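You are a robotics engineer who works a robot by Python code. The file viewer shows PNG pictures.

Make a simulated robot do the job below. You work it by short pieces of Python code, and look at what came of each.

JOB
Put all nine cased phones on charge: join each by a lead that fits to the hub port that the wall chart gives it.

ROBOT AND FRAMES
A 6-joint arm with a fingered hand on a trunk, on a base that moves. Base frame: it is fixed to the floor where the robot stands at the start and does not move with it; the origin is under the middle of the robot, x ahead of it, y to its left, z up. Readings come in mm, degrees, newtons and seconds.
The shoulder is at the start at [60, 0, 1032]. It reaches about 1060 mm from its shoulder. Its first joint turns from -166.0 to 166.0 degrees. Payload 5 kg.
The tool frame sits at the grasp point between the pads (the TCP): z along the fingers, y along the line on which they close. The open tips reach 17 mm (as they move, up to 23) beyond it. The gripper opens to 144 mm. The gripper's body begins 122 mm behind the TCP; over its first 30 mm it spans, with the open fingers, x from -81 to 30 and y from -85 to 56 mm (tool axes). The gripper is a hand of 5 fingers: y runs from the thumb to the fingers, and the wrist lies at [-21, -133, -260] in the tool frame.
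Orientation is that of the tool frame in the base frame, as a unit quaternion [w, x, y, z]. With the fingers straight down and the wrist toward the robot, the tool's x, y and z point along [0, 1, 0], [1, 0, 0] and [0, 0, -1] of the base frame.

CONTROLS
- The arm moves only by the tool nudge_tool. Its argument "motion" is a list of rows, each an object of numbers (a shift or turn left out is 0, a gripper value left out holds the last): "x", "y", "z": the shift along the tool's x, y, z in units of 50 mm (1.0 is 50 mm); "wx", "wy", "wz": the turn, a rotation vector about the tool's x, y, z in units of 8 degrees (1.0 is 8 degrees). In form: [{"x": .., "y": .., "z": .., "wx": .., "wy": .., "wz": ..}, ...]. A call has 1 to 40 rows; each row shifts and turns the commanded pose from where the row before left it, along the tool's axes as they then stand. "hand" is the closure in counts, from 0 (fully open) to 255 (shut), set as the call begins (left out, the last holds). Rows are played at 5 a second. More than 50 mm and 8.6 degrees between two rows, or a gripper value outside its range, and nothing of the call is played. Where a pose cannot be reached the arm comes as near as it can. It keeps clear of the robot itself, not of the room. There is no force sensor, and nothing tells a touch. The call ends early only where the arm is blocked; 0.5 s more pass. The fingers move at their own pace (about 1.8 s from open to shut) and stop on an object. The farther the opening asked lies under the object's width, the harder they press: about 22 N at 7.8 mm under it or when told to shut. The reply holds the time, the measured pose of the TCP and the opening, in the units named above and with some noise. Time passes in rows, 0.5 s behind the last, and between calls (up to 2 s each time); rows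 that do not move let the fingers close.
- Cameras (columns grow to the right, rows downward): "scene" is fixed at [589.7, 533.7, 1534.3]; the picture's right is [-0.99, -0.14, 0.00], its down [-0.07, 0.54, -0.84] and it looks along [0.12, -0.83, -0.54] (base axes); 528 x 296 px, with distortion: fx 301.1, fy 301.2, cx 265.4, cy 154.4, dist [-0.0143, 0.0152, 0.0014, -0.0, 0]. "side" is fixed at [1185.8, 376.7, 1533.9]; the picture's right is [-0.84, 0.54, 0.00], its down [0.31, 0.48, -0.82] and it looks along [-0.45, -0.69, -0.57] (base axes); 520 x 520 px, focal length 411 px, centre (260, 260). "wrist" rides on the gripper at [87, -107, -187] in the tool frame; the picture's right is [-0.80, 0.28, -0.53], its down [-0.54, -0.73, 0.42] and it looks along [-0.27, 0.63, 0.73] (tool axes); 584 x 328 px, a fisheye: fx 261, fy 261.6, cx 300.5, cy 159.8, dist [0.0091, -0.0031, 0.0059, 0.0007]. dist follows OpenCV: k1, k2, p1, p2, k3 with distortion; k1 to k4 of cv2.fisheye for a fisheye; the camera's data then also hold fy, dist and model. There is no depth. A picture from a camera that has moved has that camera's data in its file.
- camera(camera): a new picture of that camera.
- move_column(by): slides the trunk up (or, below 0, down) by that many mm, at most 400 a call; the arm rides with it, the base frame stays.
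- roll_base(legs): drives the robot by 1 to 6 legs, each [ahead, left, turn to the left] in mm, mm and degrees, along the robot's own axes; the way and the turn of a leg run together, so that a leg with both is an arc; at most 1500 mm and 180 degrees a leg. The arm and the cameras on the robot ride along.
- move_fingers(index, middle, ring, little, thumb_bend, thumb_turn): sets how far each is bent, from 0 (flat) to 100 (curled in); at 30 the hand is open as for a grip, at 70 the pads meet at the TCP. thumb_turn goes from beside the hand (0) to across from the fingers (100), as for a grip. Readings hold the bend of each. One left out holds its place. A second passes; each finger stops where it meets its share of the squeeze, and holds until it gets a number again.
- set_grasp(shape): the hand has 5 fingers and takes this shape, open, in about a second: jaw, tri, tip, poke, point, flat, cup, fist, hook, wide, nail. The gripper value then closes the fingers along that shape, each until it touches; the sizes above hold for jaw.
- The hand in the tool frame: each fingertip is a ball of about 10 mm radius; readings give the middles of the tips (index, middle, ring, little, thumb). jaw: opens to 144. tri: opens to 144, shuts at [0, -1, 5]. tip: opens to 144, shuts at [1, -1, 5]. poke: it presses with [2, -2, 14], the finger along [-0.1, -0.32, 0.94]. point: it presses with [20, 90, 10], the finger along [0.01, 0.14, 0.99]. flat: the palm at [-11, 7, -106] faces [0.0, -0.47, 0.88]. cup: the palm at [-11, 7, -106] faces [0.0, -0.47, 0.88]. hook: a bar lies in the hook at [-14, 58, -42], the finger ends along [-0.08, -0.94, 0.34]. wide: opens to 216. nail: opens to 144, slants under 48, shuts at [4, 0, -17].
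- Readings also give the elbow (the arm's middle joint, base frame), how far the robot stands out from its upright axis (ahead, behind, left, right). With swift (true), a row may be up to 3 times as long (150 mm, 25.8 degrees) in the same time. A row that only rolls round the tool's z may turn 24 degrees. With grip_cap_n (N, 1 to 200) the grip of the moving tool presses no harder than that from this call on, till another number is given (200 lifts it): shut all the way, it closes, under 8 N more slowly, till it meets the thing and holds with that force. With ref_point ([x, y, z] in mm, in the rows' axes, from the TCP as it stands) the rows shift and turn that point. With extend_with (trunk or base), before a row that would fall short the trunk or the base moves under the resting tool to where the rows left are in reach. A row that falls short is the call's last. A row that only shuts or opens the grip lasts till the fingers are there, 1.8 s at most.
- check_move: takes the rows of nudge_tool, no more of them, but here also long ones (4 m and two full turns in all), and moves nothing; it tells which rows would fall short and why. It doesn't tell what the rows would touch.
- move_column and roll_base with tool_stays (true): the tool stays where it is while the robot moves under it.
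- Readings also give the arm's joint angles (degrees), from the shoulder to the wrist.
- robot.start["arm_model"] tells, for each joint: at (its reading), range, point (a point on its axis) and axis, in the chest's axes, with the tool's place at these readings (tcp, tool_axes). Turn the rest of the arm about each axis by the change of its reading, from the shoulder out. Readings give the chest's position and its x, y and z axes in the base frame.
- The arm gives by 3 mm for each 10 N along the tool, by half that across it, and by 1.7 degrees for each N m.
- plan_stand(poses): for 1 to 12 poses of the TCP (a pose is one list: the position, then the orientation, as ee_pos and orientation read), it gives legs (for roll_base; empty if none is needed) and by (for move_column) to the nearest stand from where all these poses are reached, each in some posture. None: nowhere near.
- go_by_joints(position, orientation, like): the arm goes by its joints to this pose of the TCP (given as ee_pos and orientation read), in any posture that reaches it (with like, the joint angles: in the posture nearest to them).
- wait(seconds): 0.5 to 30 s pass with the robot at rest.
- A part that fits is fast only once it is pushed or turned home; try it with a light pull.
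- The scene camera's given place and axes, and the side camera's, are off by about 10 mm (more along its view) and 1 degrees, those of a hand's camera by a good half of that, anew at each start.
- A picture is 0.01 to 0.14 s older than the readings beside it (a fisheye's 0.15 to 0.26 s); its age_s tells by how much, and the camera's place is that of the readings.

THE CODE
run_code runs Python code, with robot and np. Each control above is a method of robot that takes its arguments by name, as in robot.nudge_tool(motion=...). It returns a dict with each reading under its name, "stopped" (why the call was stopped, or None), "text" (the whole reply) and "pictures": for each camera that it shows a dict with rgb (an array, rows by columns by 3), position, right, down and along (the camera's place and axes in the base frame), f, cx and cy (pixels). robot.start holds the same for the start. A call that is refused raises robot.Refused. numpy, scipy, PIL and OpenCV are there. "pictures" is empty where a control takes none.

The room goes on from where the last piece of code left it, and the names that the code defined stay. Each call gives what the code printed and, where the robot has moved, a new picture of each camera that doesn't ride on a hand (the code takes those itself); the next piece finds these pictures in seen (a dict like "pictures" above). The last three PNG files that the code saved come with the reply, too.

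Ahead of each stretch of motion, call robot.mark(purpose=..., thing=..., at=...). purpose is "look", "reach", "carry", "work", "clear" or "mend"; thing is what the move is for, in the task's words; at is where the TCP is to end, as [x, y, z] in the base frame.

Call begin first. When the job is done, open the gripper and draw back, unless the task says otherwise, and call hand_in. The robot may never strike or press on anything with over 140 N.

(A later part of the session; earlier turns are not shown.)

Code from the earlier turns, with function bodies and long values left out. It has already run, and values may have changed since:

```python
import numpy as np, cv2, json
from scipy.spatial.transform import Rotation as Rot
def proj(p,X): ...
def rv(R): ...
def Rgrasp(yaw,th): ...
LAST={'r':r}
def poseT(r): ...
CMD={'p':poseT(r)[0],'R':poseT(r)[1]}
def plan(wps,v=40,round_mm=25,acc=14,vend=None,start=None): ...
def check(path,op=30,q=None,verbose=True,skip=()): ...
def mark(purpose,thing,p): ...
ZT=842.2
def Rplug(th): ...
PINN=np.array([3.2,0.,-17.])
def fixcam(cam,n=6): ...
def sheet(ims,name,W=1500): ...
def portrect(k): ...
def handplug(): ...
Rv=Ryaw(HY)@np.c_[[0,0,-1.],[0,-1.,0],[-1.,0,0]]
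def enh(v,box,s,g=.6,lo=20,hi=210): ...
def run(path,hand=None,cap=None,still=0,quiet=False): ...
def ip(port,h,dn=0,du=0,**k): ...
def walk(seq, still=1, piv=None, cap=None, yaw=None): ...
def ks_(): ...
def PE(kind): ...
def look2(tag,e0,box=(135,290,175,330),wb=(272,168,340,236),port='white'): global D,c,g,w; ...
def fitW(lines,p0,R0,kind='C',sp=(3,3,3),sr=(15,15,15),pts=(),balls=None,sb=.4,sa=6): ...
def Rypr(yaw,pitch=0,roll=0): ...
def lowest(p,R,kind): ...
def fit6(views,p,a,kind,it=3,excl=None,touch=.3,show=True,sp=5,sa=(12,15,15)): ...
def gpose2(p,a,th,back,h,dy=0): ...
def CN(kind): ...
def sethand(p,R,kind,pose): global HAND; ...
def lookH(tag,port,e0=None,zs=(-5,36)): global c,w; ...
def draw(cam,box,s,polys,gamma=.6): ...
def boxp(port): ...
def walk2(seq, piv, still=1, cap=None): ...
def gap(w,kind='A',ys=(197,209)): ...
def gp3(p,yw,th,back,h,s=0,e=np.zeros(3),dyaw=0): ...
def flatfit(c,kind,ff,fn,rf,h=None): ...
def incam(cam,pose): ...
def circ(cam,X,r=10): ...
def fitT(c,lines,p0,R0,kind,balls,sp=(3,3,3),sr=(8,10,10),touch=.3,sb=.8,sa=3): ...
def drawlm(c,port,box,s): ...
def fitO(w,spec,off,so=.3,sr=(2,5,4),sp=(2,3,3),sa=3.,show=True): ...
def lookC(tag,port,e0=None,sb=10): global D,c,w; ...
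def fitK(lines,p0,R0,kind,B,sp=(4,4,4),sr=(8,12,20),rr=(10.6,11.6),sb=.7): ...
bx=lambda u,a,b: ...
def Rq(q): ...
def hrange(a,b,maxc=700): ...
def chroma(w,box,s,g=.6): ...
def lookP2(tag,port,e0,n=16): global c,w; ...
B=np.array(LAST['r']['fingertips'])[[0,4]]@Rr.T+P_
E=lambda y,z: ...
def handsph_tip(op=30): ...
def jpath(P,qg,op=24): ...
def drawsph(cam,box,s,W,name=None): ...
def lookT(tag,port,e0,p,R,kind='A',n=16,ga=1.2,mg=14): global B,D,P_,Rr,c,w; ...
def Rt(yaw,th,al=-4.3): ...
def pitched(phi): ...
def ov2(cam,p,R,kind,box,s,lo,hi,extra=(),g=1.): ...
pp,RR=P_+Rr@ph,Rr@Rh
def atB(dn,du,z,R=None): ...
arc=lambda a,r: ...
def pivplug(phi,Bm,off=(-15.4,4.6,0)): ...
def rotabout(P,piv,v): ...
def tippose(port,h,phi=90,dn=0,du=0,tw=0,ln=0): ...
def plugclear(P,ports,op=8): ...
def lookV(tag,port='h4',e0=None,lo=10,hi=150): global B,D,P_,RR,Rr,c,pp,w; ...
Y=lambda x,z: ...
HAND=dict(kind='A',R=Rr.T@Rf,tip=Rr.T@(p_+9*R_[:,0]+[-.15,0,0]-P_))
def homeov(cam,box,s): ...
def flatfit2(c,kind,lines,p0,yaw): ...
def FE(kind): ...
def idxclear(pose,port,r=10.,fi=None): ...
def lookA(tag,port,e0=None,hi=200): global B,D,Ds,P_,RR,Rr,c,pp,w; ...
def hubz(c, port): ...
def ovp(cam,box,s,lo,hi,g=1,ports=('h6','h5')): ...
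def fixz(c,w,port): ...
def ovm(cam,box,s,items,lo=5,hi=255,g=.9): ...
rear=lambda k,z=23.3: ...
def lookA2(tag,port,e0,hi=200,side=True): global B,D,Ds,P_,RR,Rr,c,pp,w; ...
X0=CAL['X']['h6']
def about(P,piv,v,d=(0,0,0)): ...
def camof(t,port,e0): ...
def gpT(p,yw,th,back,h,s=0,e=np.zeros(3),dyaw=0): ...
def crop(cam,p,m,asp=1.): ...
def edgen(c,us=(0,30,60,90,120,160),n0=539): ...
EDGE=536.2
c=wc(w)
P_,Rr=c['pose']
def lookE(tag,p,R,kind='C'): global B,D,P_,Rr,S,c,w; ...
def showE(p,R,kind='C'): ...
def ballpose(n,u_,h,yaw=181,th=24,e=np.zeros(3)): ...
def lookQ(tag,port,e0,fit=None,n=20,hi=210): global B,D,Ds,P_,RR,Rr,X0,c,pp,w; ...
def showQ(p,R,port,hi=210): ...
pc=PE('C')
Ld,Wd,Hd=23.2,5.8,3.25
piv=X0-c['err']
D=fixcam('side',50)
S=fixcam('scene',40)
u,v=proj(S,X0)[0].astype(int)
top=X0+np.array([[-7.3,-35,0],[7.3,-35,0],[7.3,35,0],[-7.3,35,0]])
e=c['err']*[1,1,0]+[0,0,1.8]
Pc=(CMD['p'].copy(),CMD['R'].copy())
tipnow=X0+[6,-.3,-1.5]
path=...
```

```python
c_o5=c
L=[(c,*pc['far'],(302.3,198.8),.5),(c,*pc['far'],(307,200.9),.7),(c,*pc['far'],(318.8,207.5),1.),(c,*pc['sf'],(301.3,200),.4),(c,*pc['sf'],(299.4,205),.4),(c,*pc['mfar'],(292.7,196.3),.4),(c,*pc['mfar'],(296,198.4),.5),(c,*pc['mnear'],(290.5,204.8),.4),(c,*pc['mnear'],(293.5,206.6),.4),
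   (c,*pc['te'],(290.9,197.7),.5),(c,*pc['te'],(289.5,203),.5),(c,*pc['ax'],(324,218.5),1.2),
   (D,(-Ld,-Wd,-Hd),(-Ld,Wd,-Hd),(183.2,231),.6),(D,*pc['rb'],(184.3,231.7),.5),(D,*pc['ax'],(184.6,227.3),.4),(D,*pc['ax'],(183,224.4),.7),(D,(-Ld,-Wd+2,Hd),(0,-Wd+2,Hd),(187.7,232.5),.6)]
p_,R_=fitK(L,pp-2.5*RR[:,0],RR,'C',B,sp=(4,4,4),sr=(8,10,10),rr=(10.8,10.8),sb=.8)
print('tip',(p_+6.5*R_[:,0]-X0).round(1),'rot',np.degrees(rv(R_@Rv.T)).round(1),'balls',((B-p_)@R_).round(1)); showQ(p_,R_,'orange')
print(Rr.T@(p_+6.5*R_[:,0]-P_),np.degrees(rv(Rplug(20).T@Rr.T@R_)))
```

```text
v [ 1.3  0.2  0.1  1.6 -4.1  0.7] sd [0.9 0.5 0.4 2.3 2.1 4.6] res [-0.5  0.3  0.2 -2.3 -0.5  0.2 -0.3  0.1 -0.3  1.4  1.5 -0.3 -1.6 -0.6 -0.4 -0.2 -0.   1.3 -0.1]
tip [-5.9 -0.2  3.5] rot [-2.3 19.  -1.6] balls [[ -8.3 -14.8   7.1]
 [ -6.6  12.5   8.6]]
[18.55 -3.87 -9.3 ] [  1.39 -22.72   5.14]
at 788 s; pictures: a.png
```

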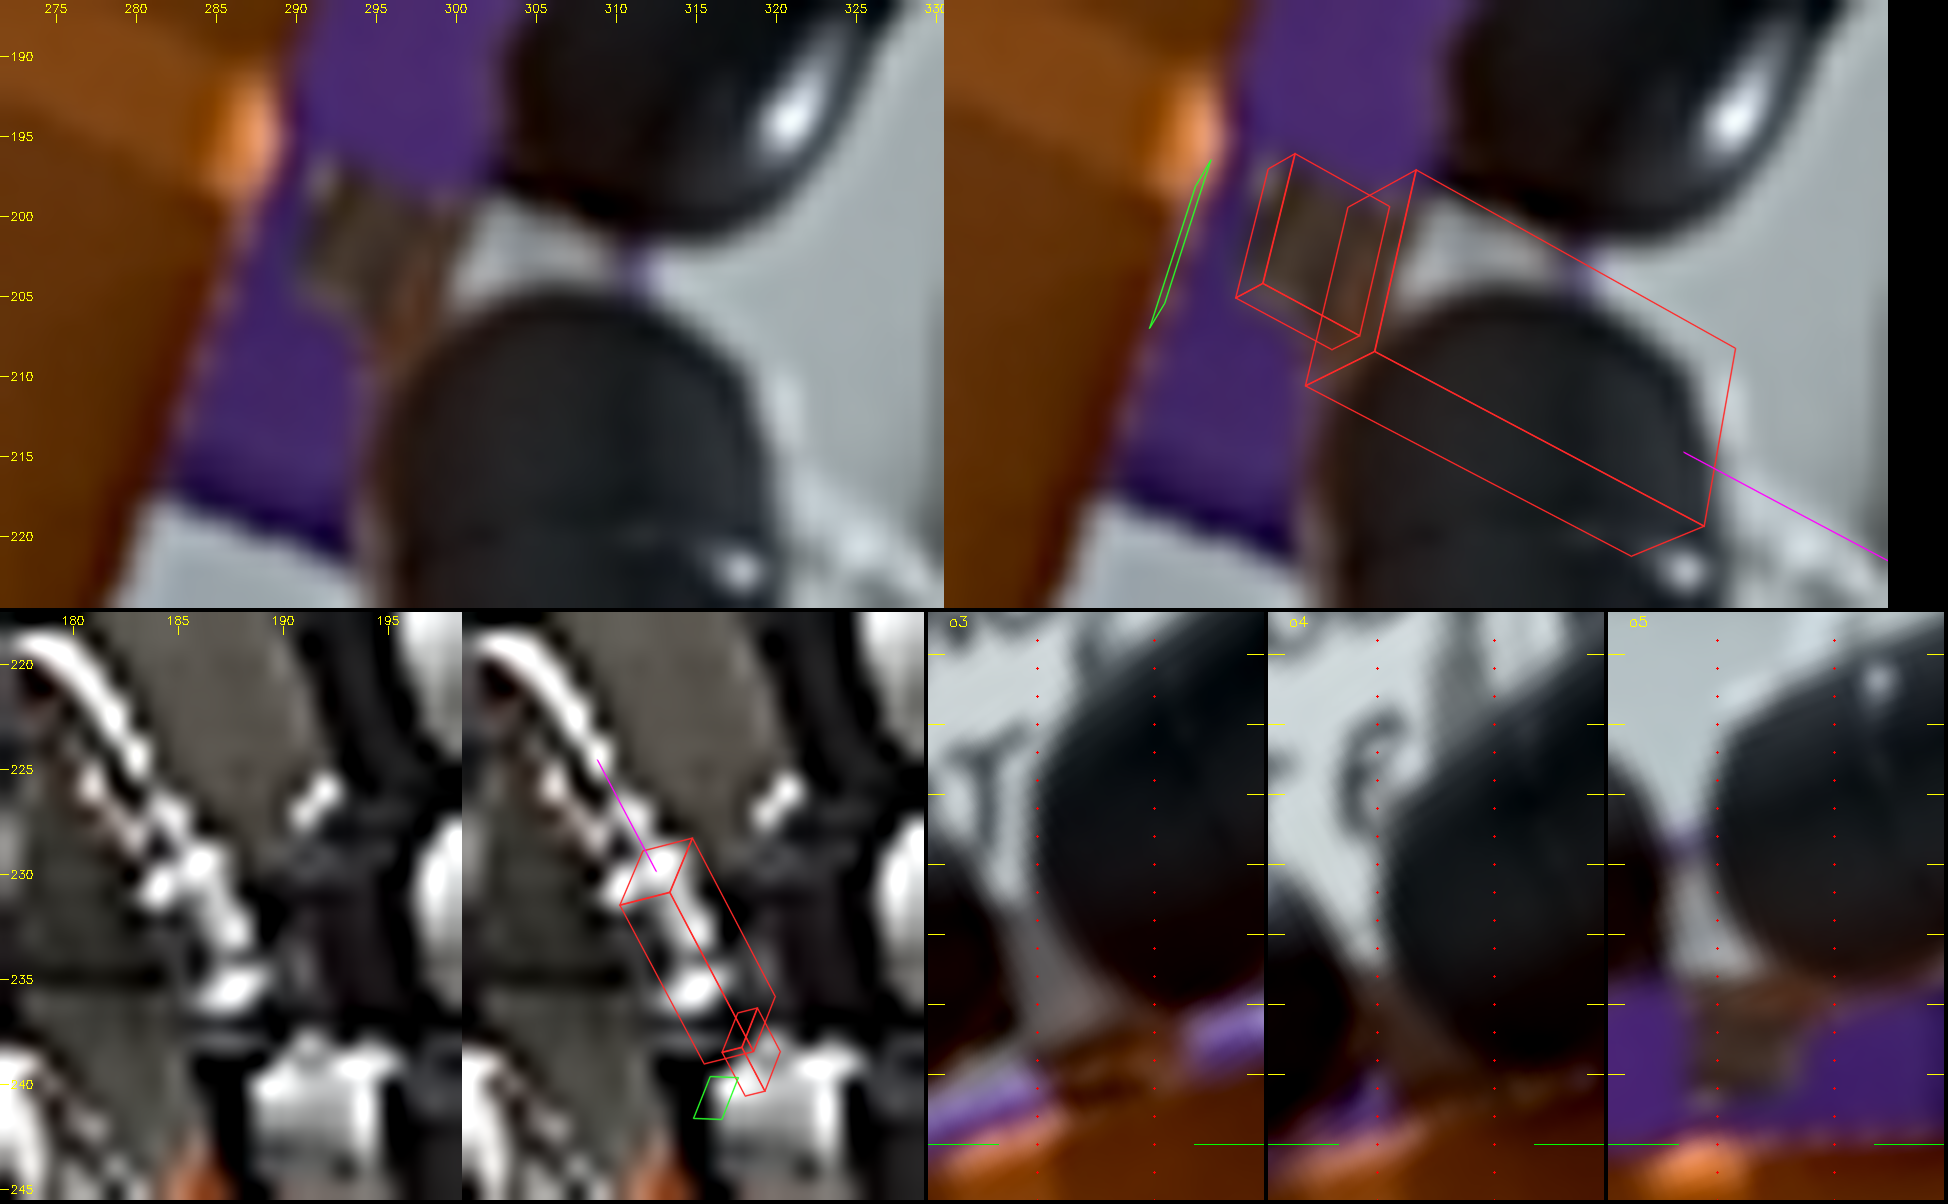

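```python
Rf=Rot.from_rotvec(np.radians([.5,18,-1.5])).as_matrix()@Rv; tipw=X0+[-4.8,.35,3.5]
sethand(tipw-6.5*Rf[:,0],Rf,'C',c['pose']); ERR=np.array([.05,1.2,1.5])
mark('work',"phone plug into the orange phone",ip('orange',-4)[0])
path=[ip('orange',h,dn=dn,tw=tw,lean=16,du=0) for h,dn,tw in[(2,-3.6,-1),(.4,-2.6,-1),(-.5,-2,-1),(-.8,-1.1,-1),(-1,-.2,-1),(-1.2,.6,-2),(-1.4,1.1,-1)]]
check(path,6); run(path,still=1,quiet=True); lookQ('o6','orange',ERR)
```

```text
tip [18.22 -3.26 -8.25] rot [  1.4 -21.8   2.3] pinch [ 2.2 -2.7 -7.8]
rows 7 ikerr 0.0 qend [ 57.  22. 113. -54. -71. -16.] qmin [ 57.  21. 113. -54. -71. -17.] qmax [ 57.  22. 113. -53. -70. -16.] dq [0. 1. 1. 1. 1. 1.]
  clear {'front': (-4.1, 14, 6), 'back': (42.2, 0, 6)}
o6 err [-0.19  2.26  1.68] sd [0.3  0.17 0.19] read [ 1.4  0.2 -1. ] w 3.8 [  4.7  12.4 -15.1] [  3.9 -14.7 -17. ] balls [[-2.4, 16.2, 14.2], [-4.2, -10.9, 14.5]] pitch 14.6 yaw -0.3
tip-socket [ 0.76  1.06 -1.14] lat 0.55 along 1.19 plug rot [-0.1 16.3 -1.1]
at 789 s; pictures: scene, side, a.png
```

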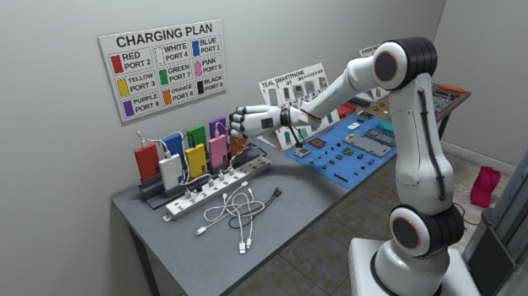

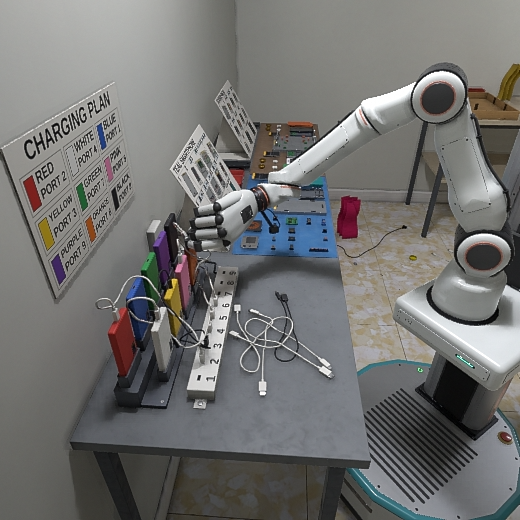

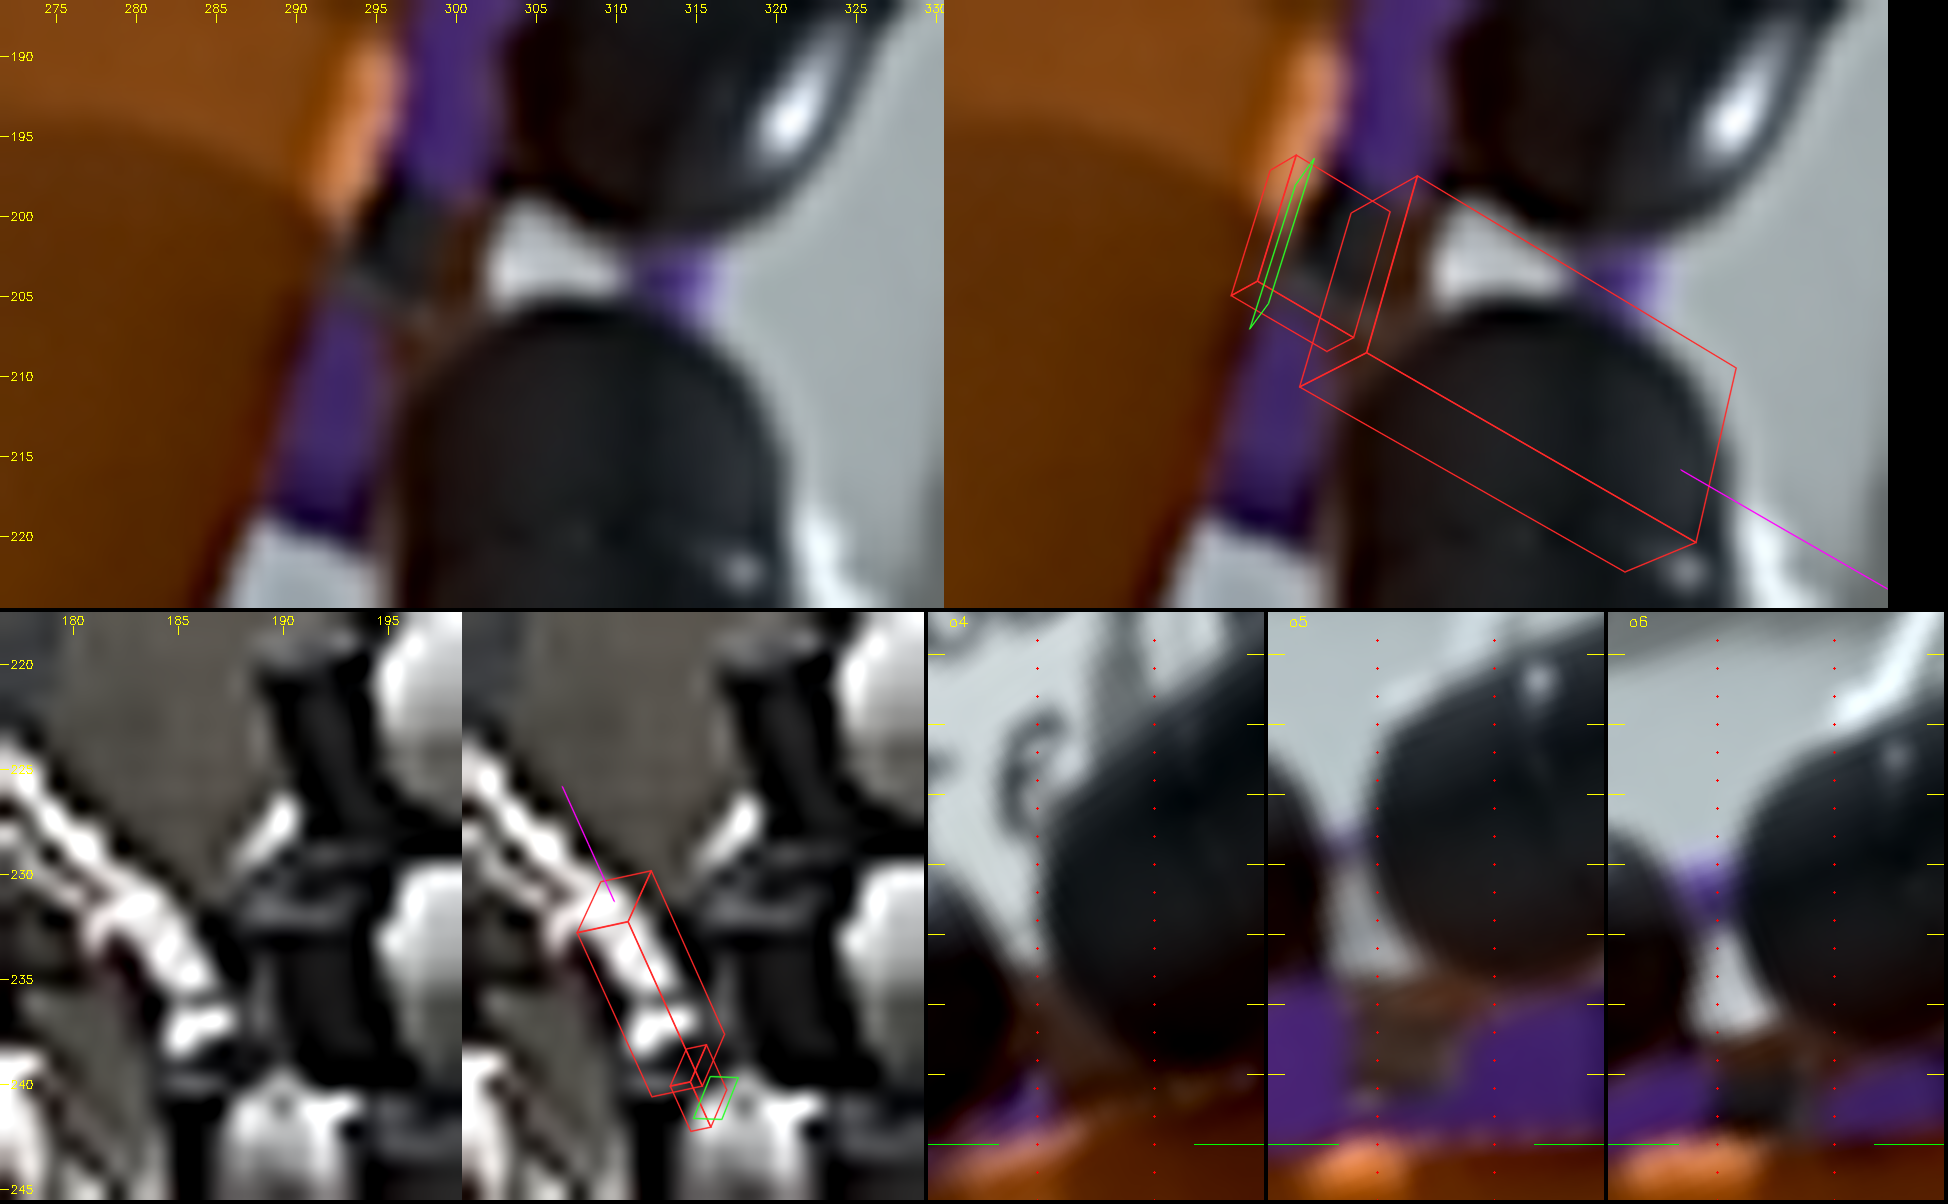

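```python
c_o6=c
L=[(c,*pc['far'],(304,198.3),.5),(c,*pc['far'],(309,202),.6),(c,*pc['sf'],(302.6,200),.4),(c,*pc['sf'],(301.7,205),.4),(c,*pc['mfar'],(297,197.8),.5),(c,*pc['mfar'],(299.5,199.5),.6),(c,*pc['mnear'],(293.5,204.8),.5),(c,*pc['mnear'],(296.3,206.7),.5),
   (c,*pc['ax'],(322,221.5),.8),(c,*pc['ax'],(324,224),1.2),
   (D,(-Ld,-Wd,-Hd),(-Ld,Wd,-Hd),(180.4,232.8),.6),(D,*pc['rb'],(181.5,233.2),.6),(D,*pc['ax'],(180.5,228.6),.4),(D,*pc['ax'],(177.5,225.3),.8),(D,(-Ld,-Wd+3,Hd),(0,-Wd+3,Hd),(185.4,234.7),.5)]
R0=Rot.from_rotvec(np.radians([0,12,0])).as_matrix()@RR
p_,R_=fitK(L,X0+[-1.5,.5,.6]-6.5*R0[:,0],R0,'C',B,sp=(3,3,3),sr=(8,10,10),rr=(10.8,10.8),sb=.6)
print('tip',(p_+6.5*R_[:,0]-X0).round(1),'rot',np.degrees(rv(R_@Rv.T)).round(1),'balls',((B-p_)@R_).round(1)); showQ(p_,R_,'orange',150)
S=fixcam('scene',30); sheet([ov2(S,p_,R_,'C',crop(S,X0+[0,0,15],14),26,15,220,[portrect('orange')])],'b.png',1900)
```

```text
v [ 0.2  0.9  0.2 -1.4 -0.5 -1.6] sd [0.7 0.4 0.3 2.5 1.8 4.3] res [ 1.   1.2  0.3 -0.4 -1.1 -0.6 -0.4 -0.  -0.4 -0.9 -0.6 -0.6 -0.5  0.4 -0.2  1.7 -0.1]
tip [-1.3  1.4  0.8] rot [-1.1 27.9 -3. ] balls [[ -5.  -14.2   8.2]
 [ -4.2  12.9   8.2]]
at 789 s; pictures: a.png, b.png
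```

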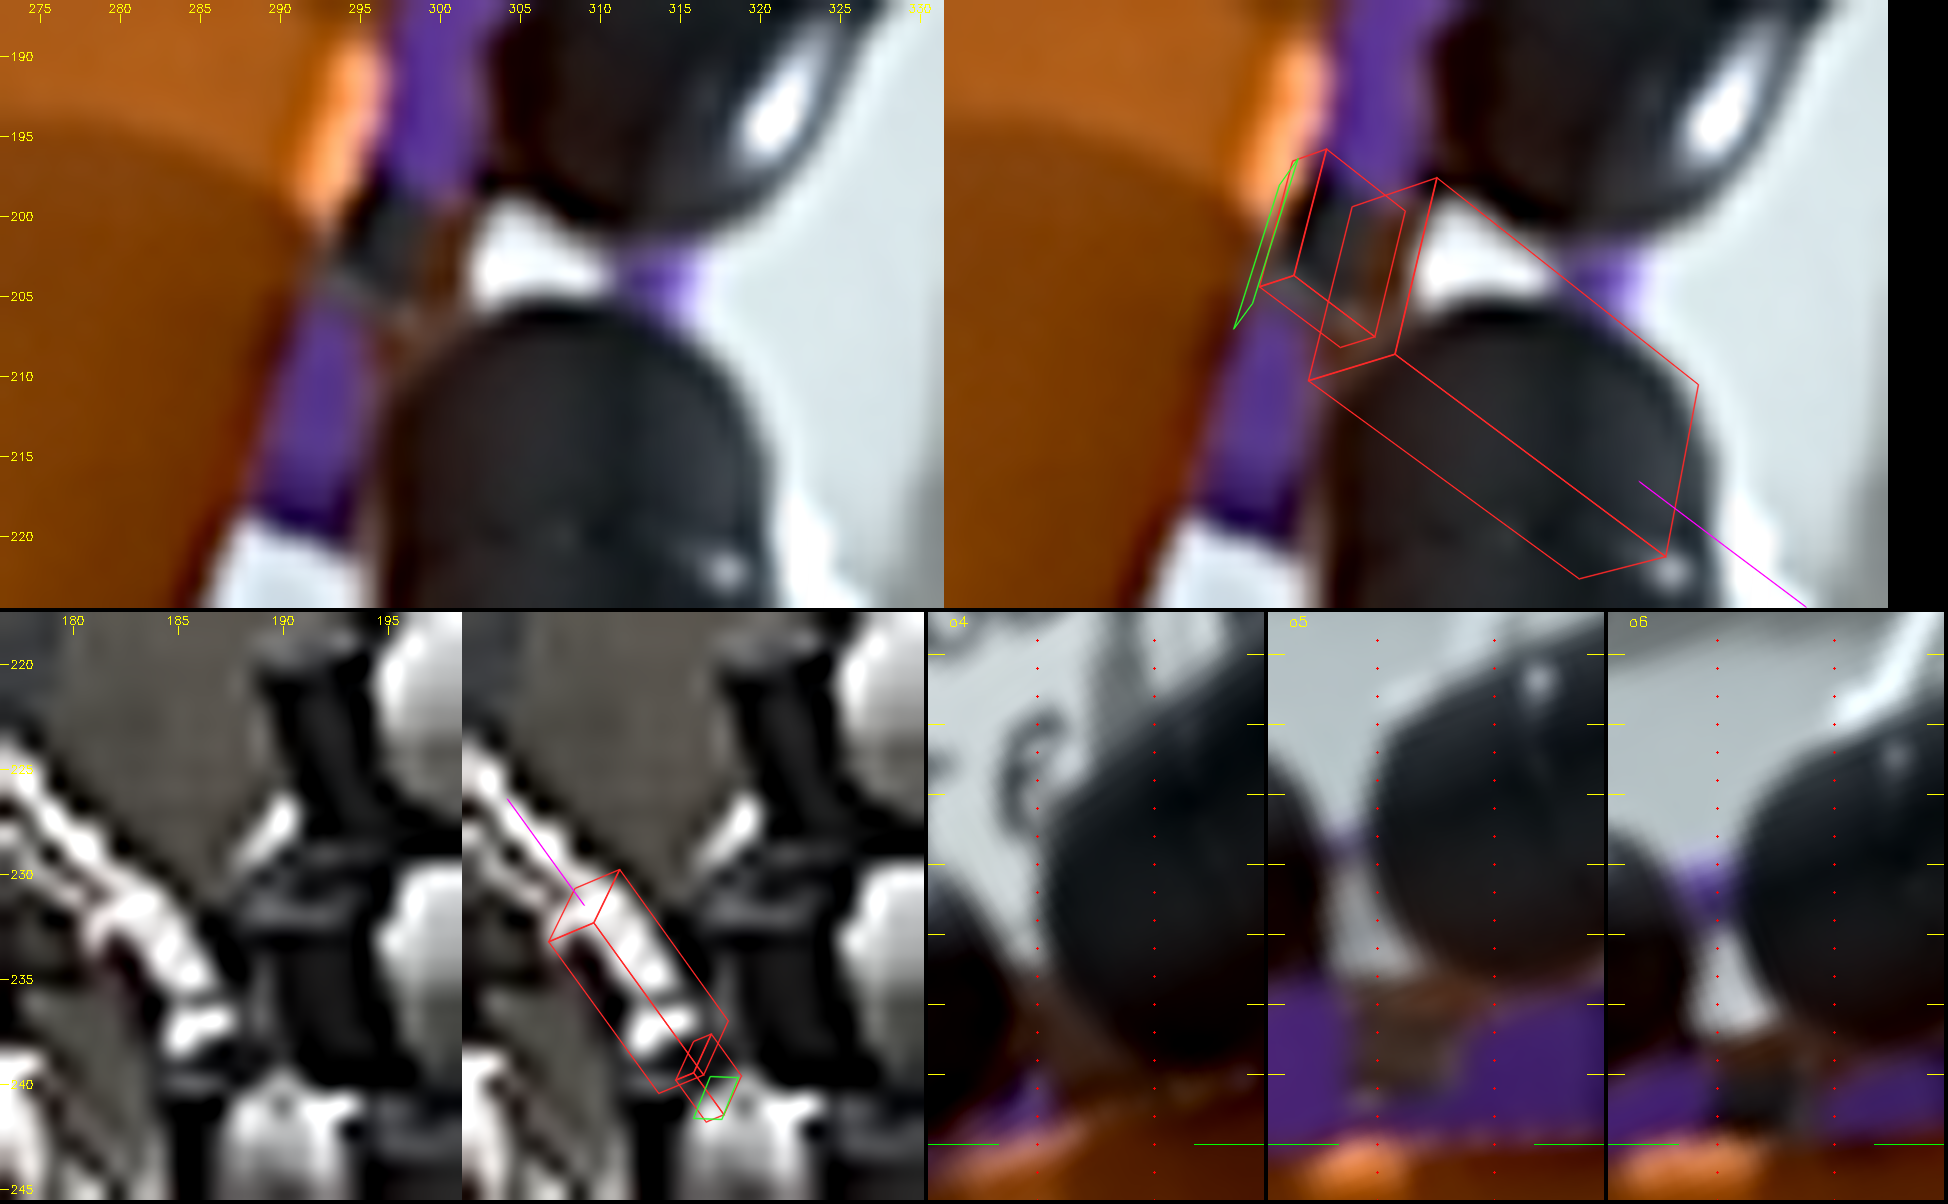

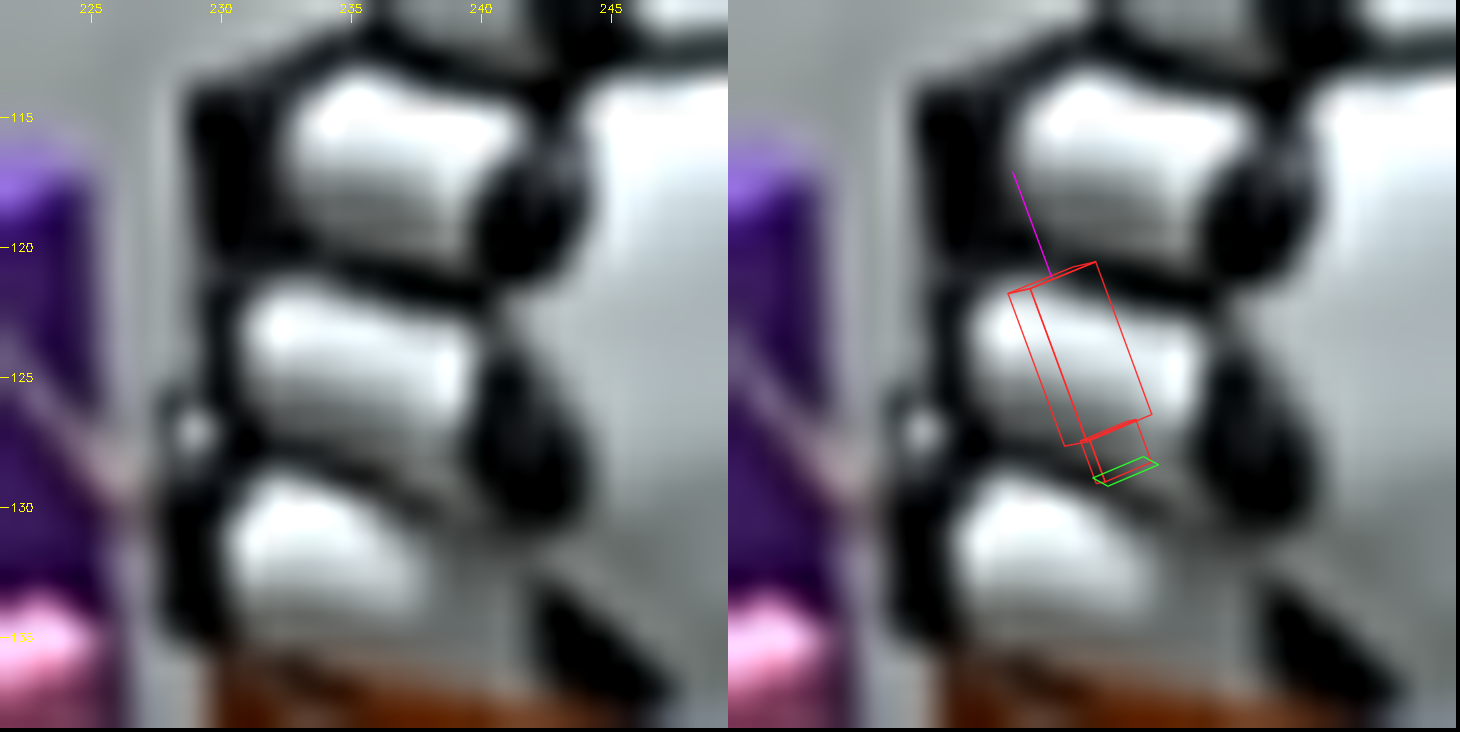

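```python
piv=X0-c['err']
walk([(.2,0,0,0,-.9),(0,-2,0,-.1,-1.6),(-.5,2,0,-.5,-1.7),(-.8,-2,0,-1.2,-1.6),(-1.0,1,0,-1.8,-1.5)],piv=piv,still=1)
lookQ('o7','orange',[0,1.5,1.7],hi=150)
```

```text
o7 err [0.22 1.68 1.71] sd [0.28 0.17 0.18] read [-0.6  1.3 -0.6] w 4.0 [  4.8  12.3 -16.3] [  2.9 -13.7 -17.8] balls [[-5.3, 13.9, 13.4], [-5.9, -12.2, 14.7]] pitch 14.3 yaw 0.8
tip-socket [-0.58 -1.03 -2.17] lat -0.59 along -1.02 plug rot [-0.2 16.1 -0. ]
at 791 s; pictures: scene, side, a.png
```

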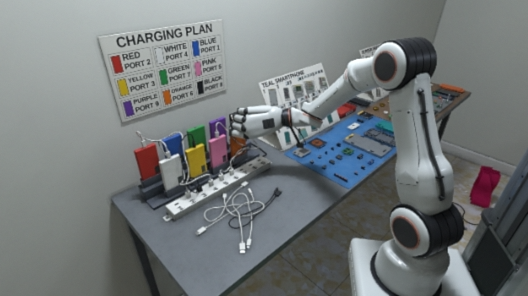

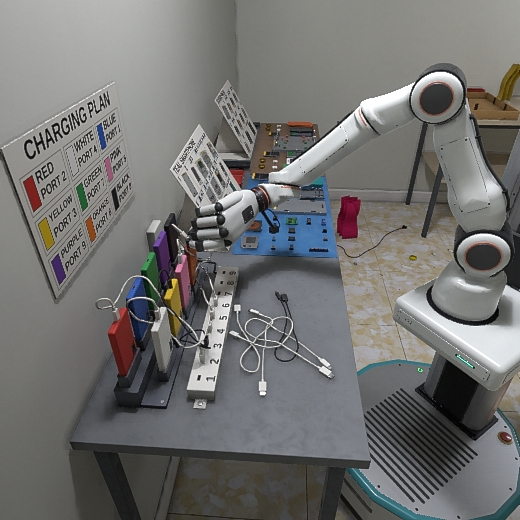

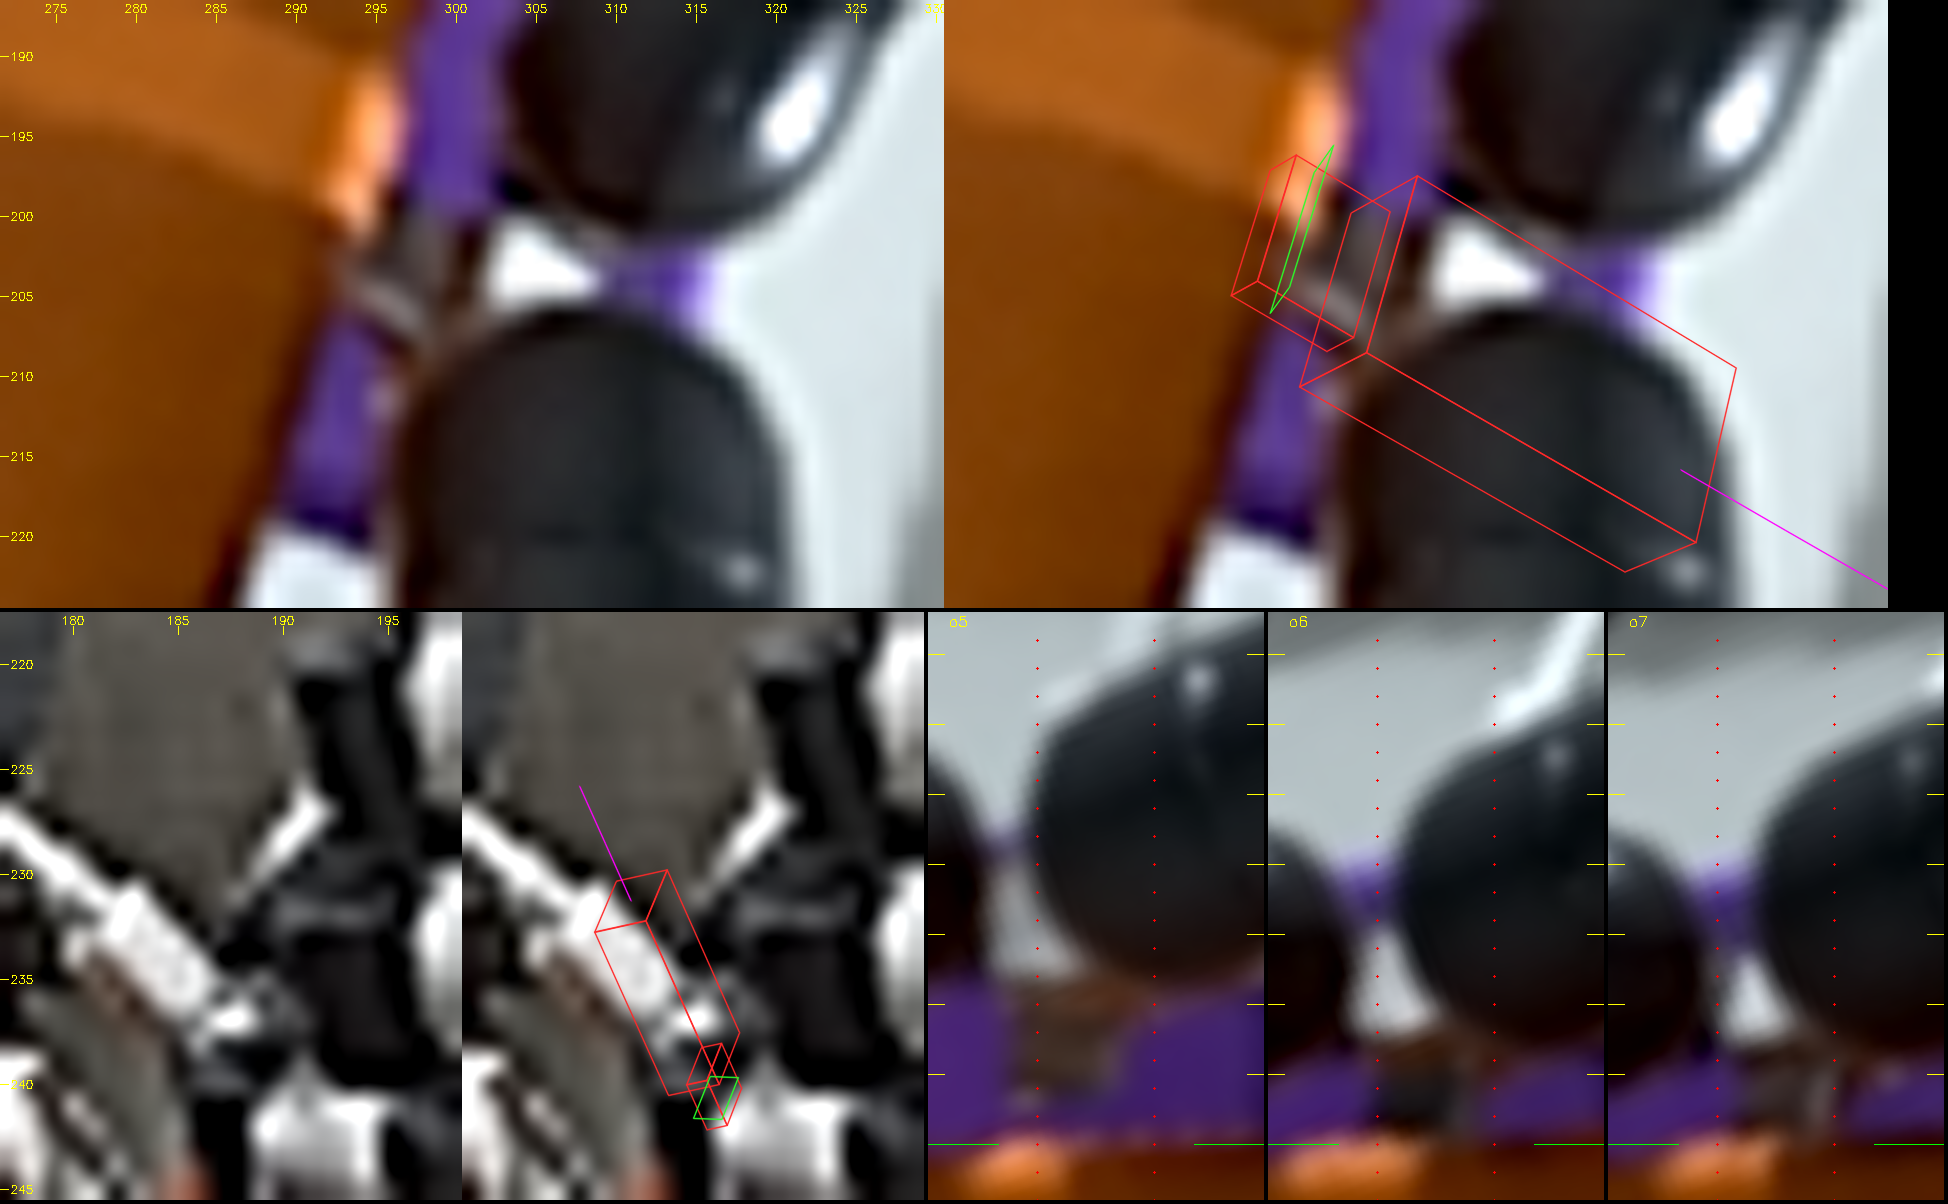

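```python
p0,R0=CMD['p'].copy(),CMD['R'].copy()
def nailpose(n,u_,h,yaw=181,th=0,e=np.zeros(3)):
    R=Rgrasp(yaw,th); return np.array([EDGE+n,u_,ZT+h])-e-R@PINN,R
g=nailpose(-10,215,30,182,0)
wp=[(p0+[-6,0,22],R0),(np.array([835,140,1045.]),Rgrasp(183,-55)),(np.array([700,165,965.]),Rgrasp(184,-22)),g]
path=plan(wp,v=40,acc=10,vend=7,round_mm=30); check(path,6)
mark('mend',"phone plug to the table's edge for a full grip",nailpose(-14,215,11)[0])
run(path,still=1,cap=7)
HAND0=dict(HAND); ph,Rh=handplug(); P_,Rr=poseT(LAST['r']); pC,RC=P_+Rr@(ph-3*Rh[:,0]),Rr@Rh; lookE('C1b0',pC,RC)
```

```text
rows 17 ikerr 0.0 qend [  56.   -4.  141. -120.  -76.   67.] qmin [  56.   -4.  112. -120.  -81.  -13.] qmax [ 63.  21. 141. -56. -70.  67.] dq [ 2.  5.  4. 10.  2. 11.]
  clear {'table': (20.6, 0, 16), 'front': (5.6, 14, 0), 'back': (48.9, 0, 0)}
t 795.6 at [529.36 214.62 854.7 ] err [-0.04 -0.49 -0.5 ] rot [ 0.    0.   -0.03] w 0.0 tips [5.1, 7.2, -16.5] [2.8, -8.4, -17.7] q [  56.   -4.  140. -120.  -76.   66.] cz 1030.4
balls [[-12.4, 221.7, 28.9], [-9.6, 206.2, 30.1]] in plug [[-3.5, -9.8, 8.9], [-5.2, 5.9, 9.6]] edge [526.5, 526.7, 526.5, 527.5]
at 796 s; pictures: scene, side, a.png
```

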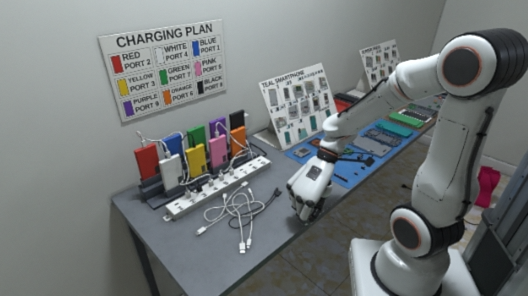

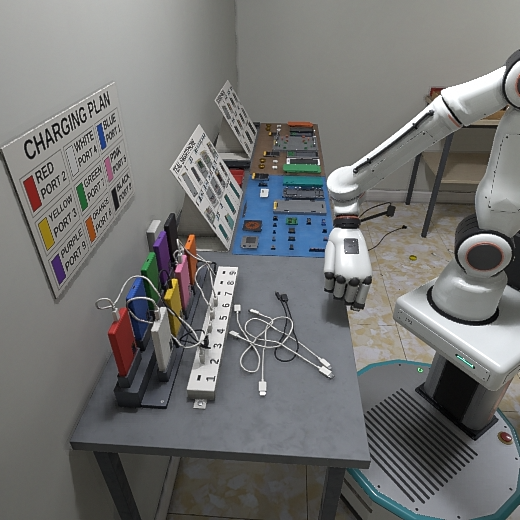

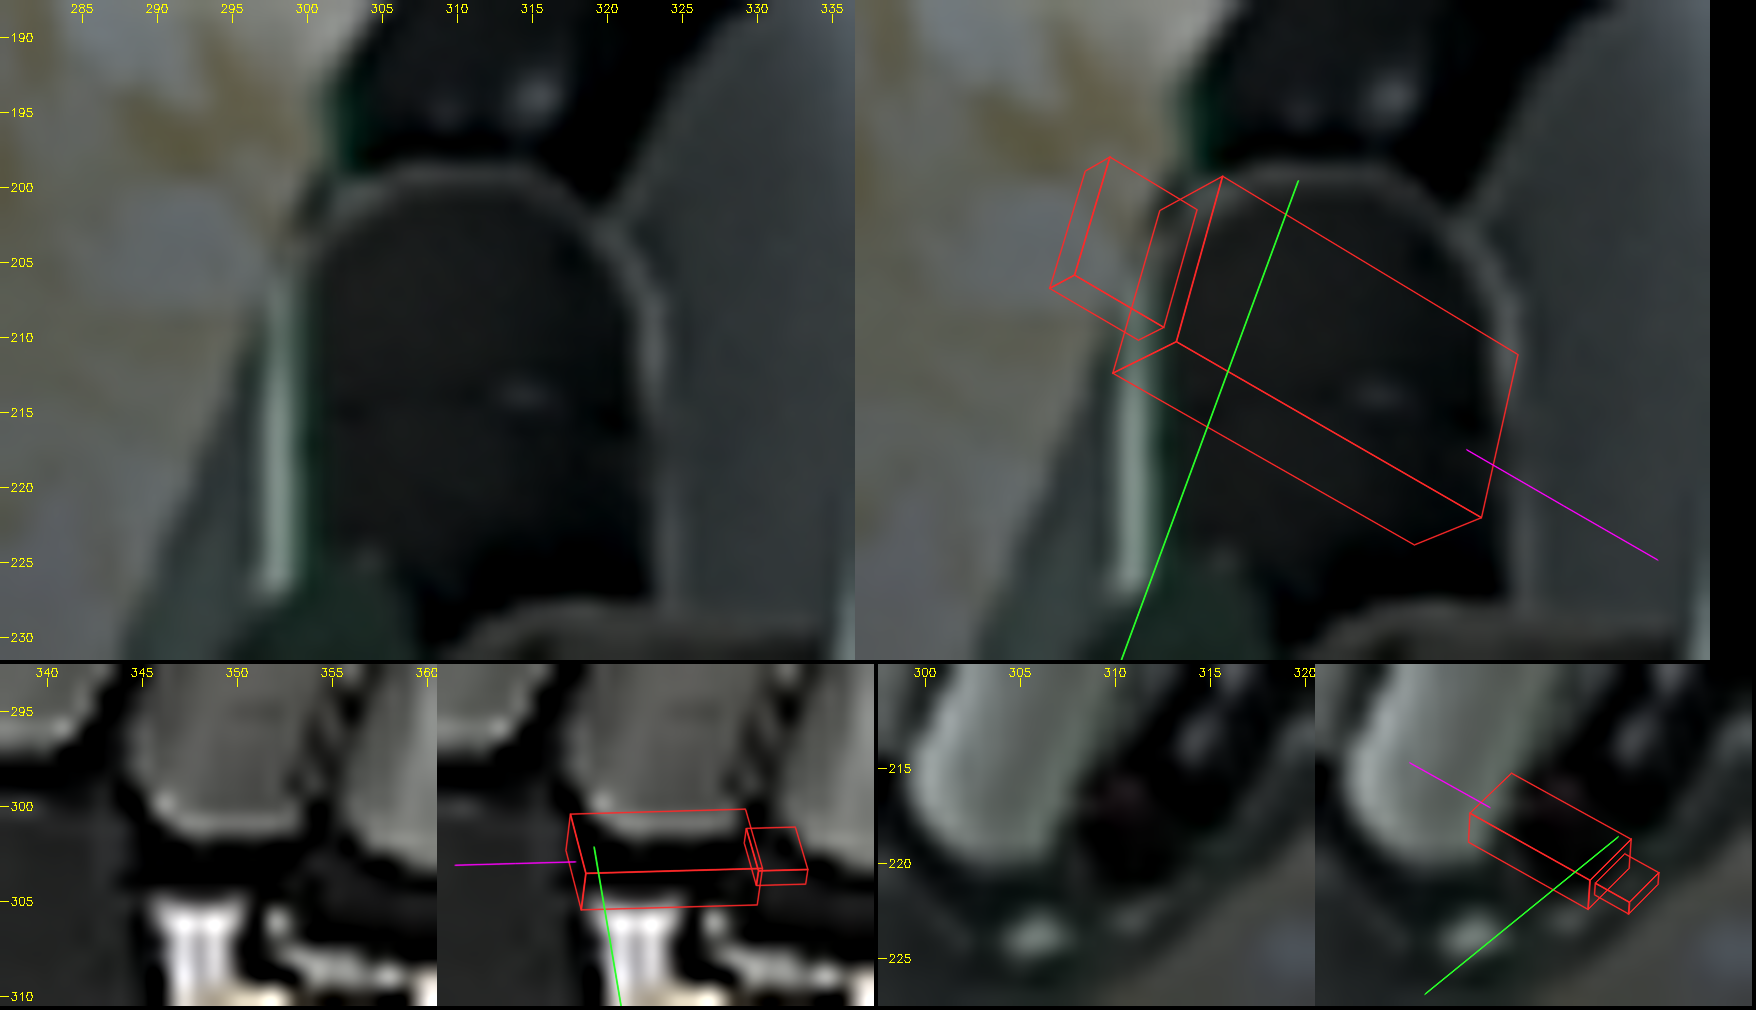

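```python
D=fixcam('side',30); S=fixcam('scene',30)
sheet([enh(D,(135,200,255,320),9,g=.75,lo=10,hi=230),enh(S,(195,100,290,195),9,g=.75,lo=10,hi=215)],'a.png',1960)
sheet([enh(c,(330,60,584,328),4,g=.7,lo=10,hi=230)],'b.png',1900)
```

```text
at 796 s; pictures: a.png, b.png
```

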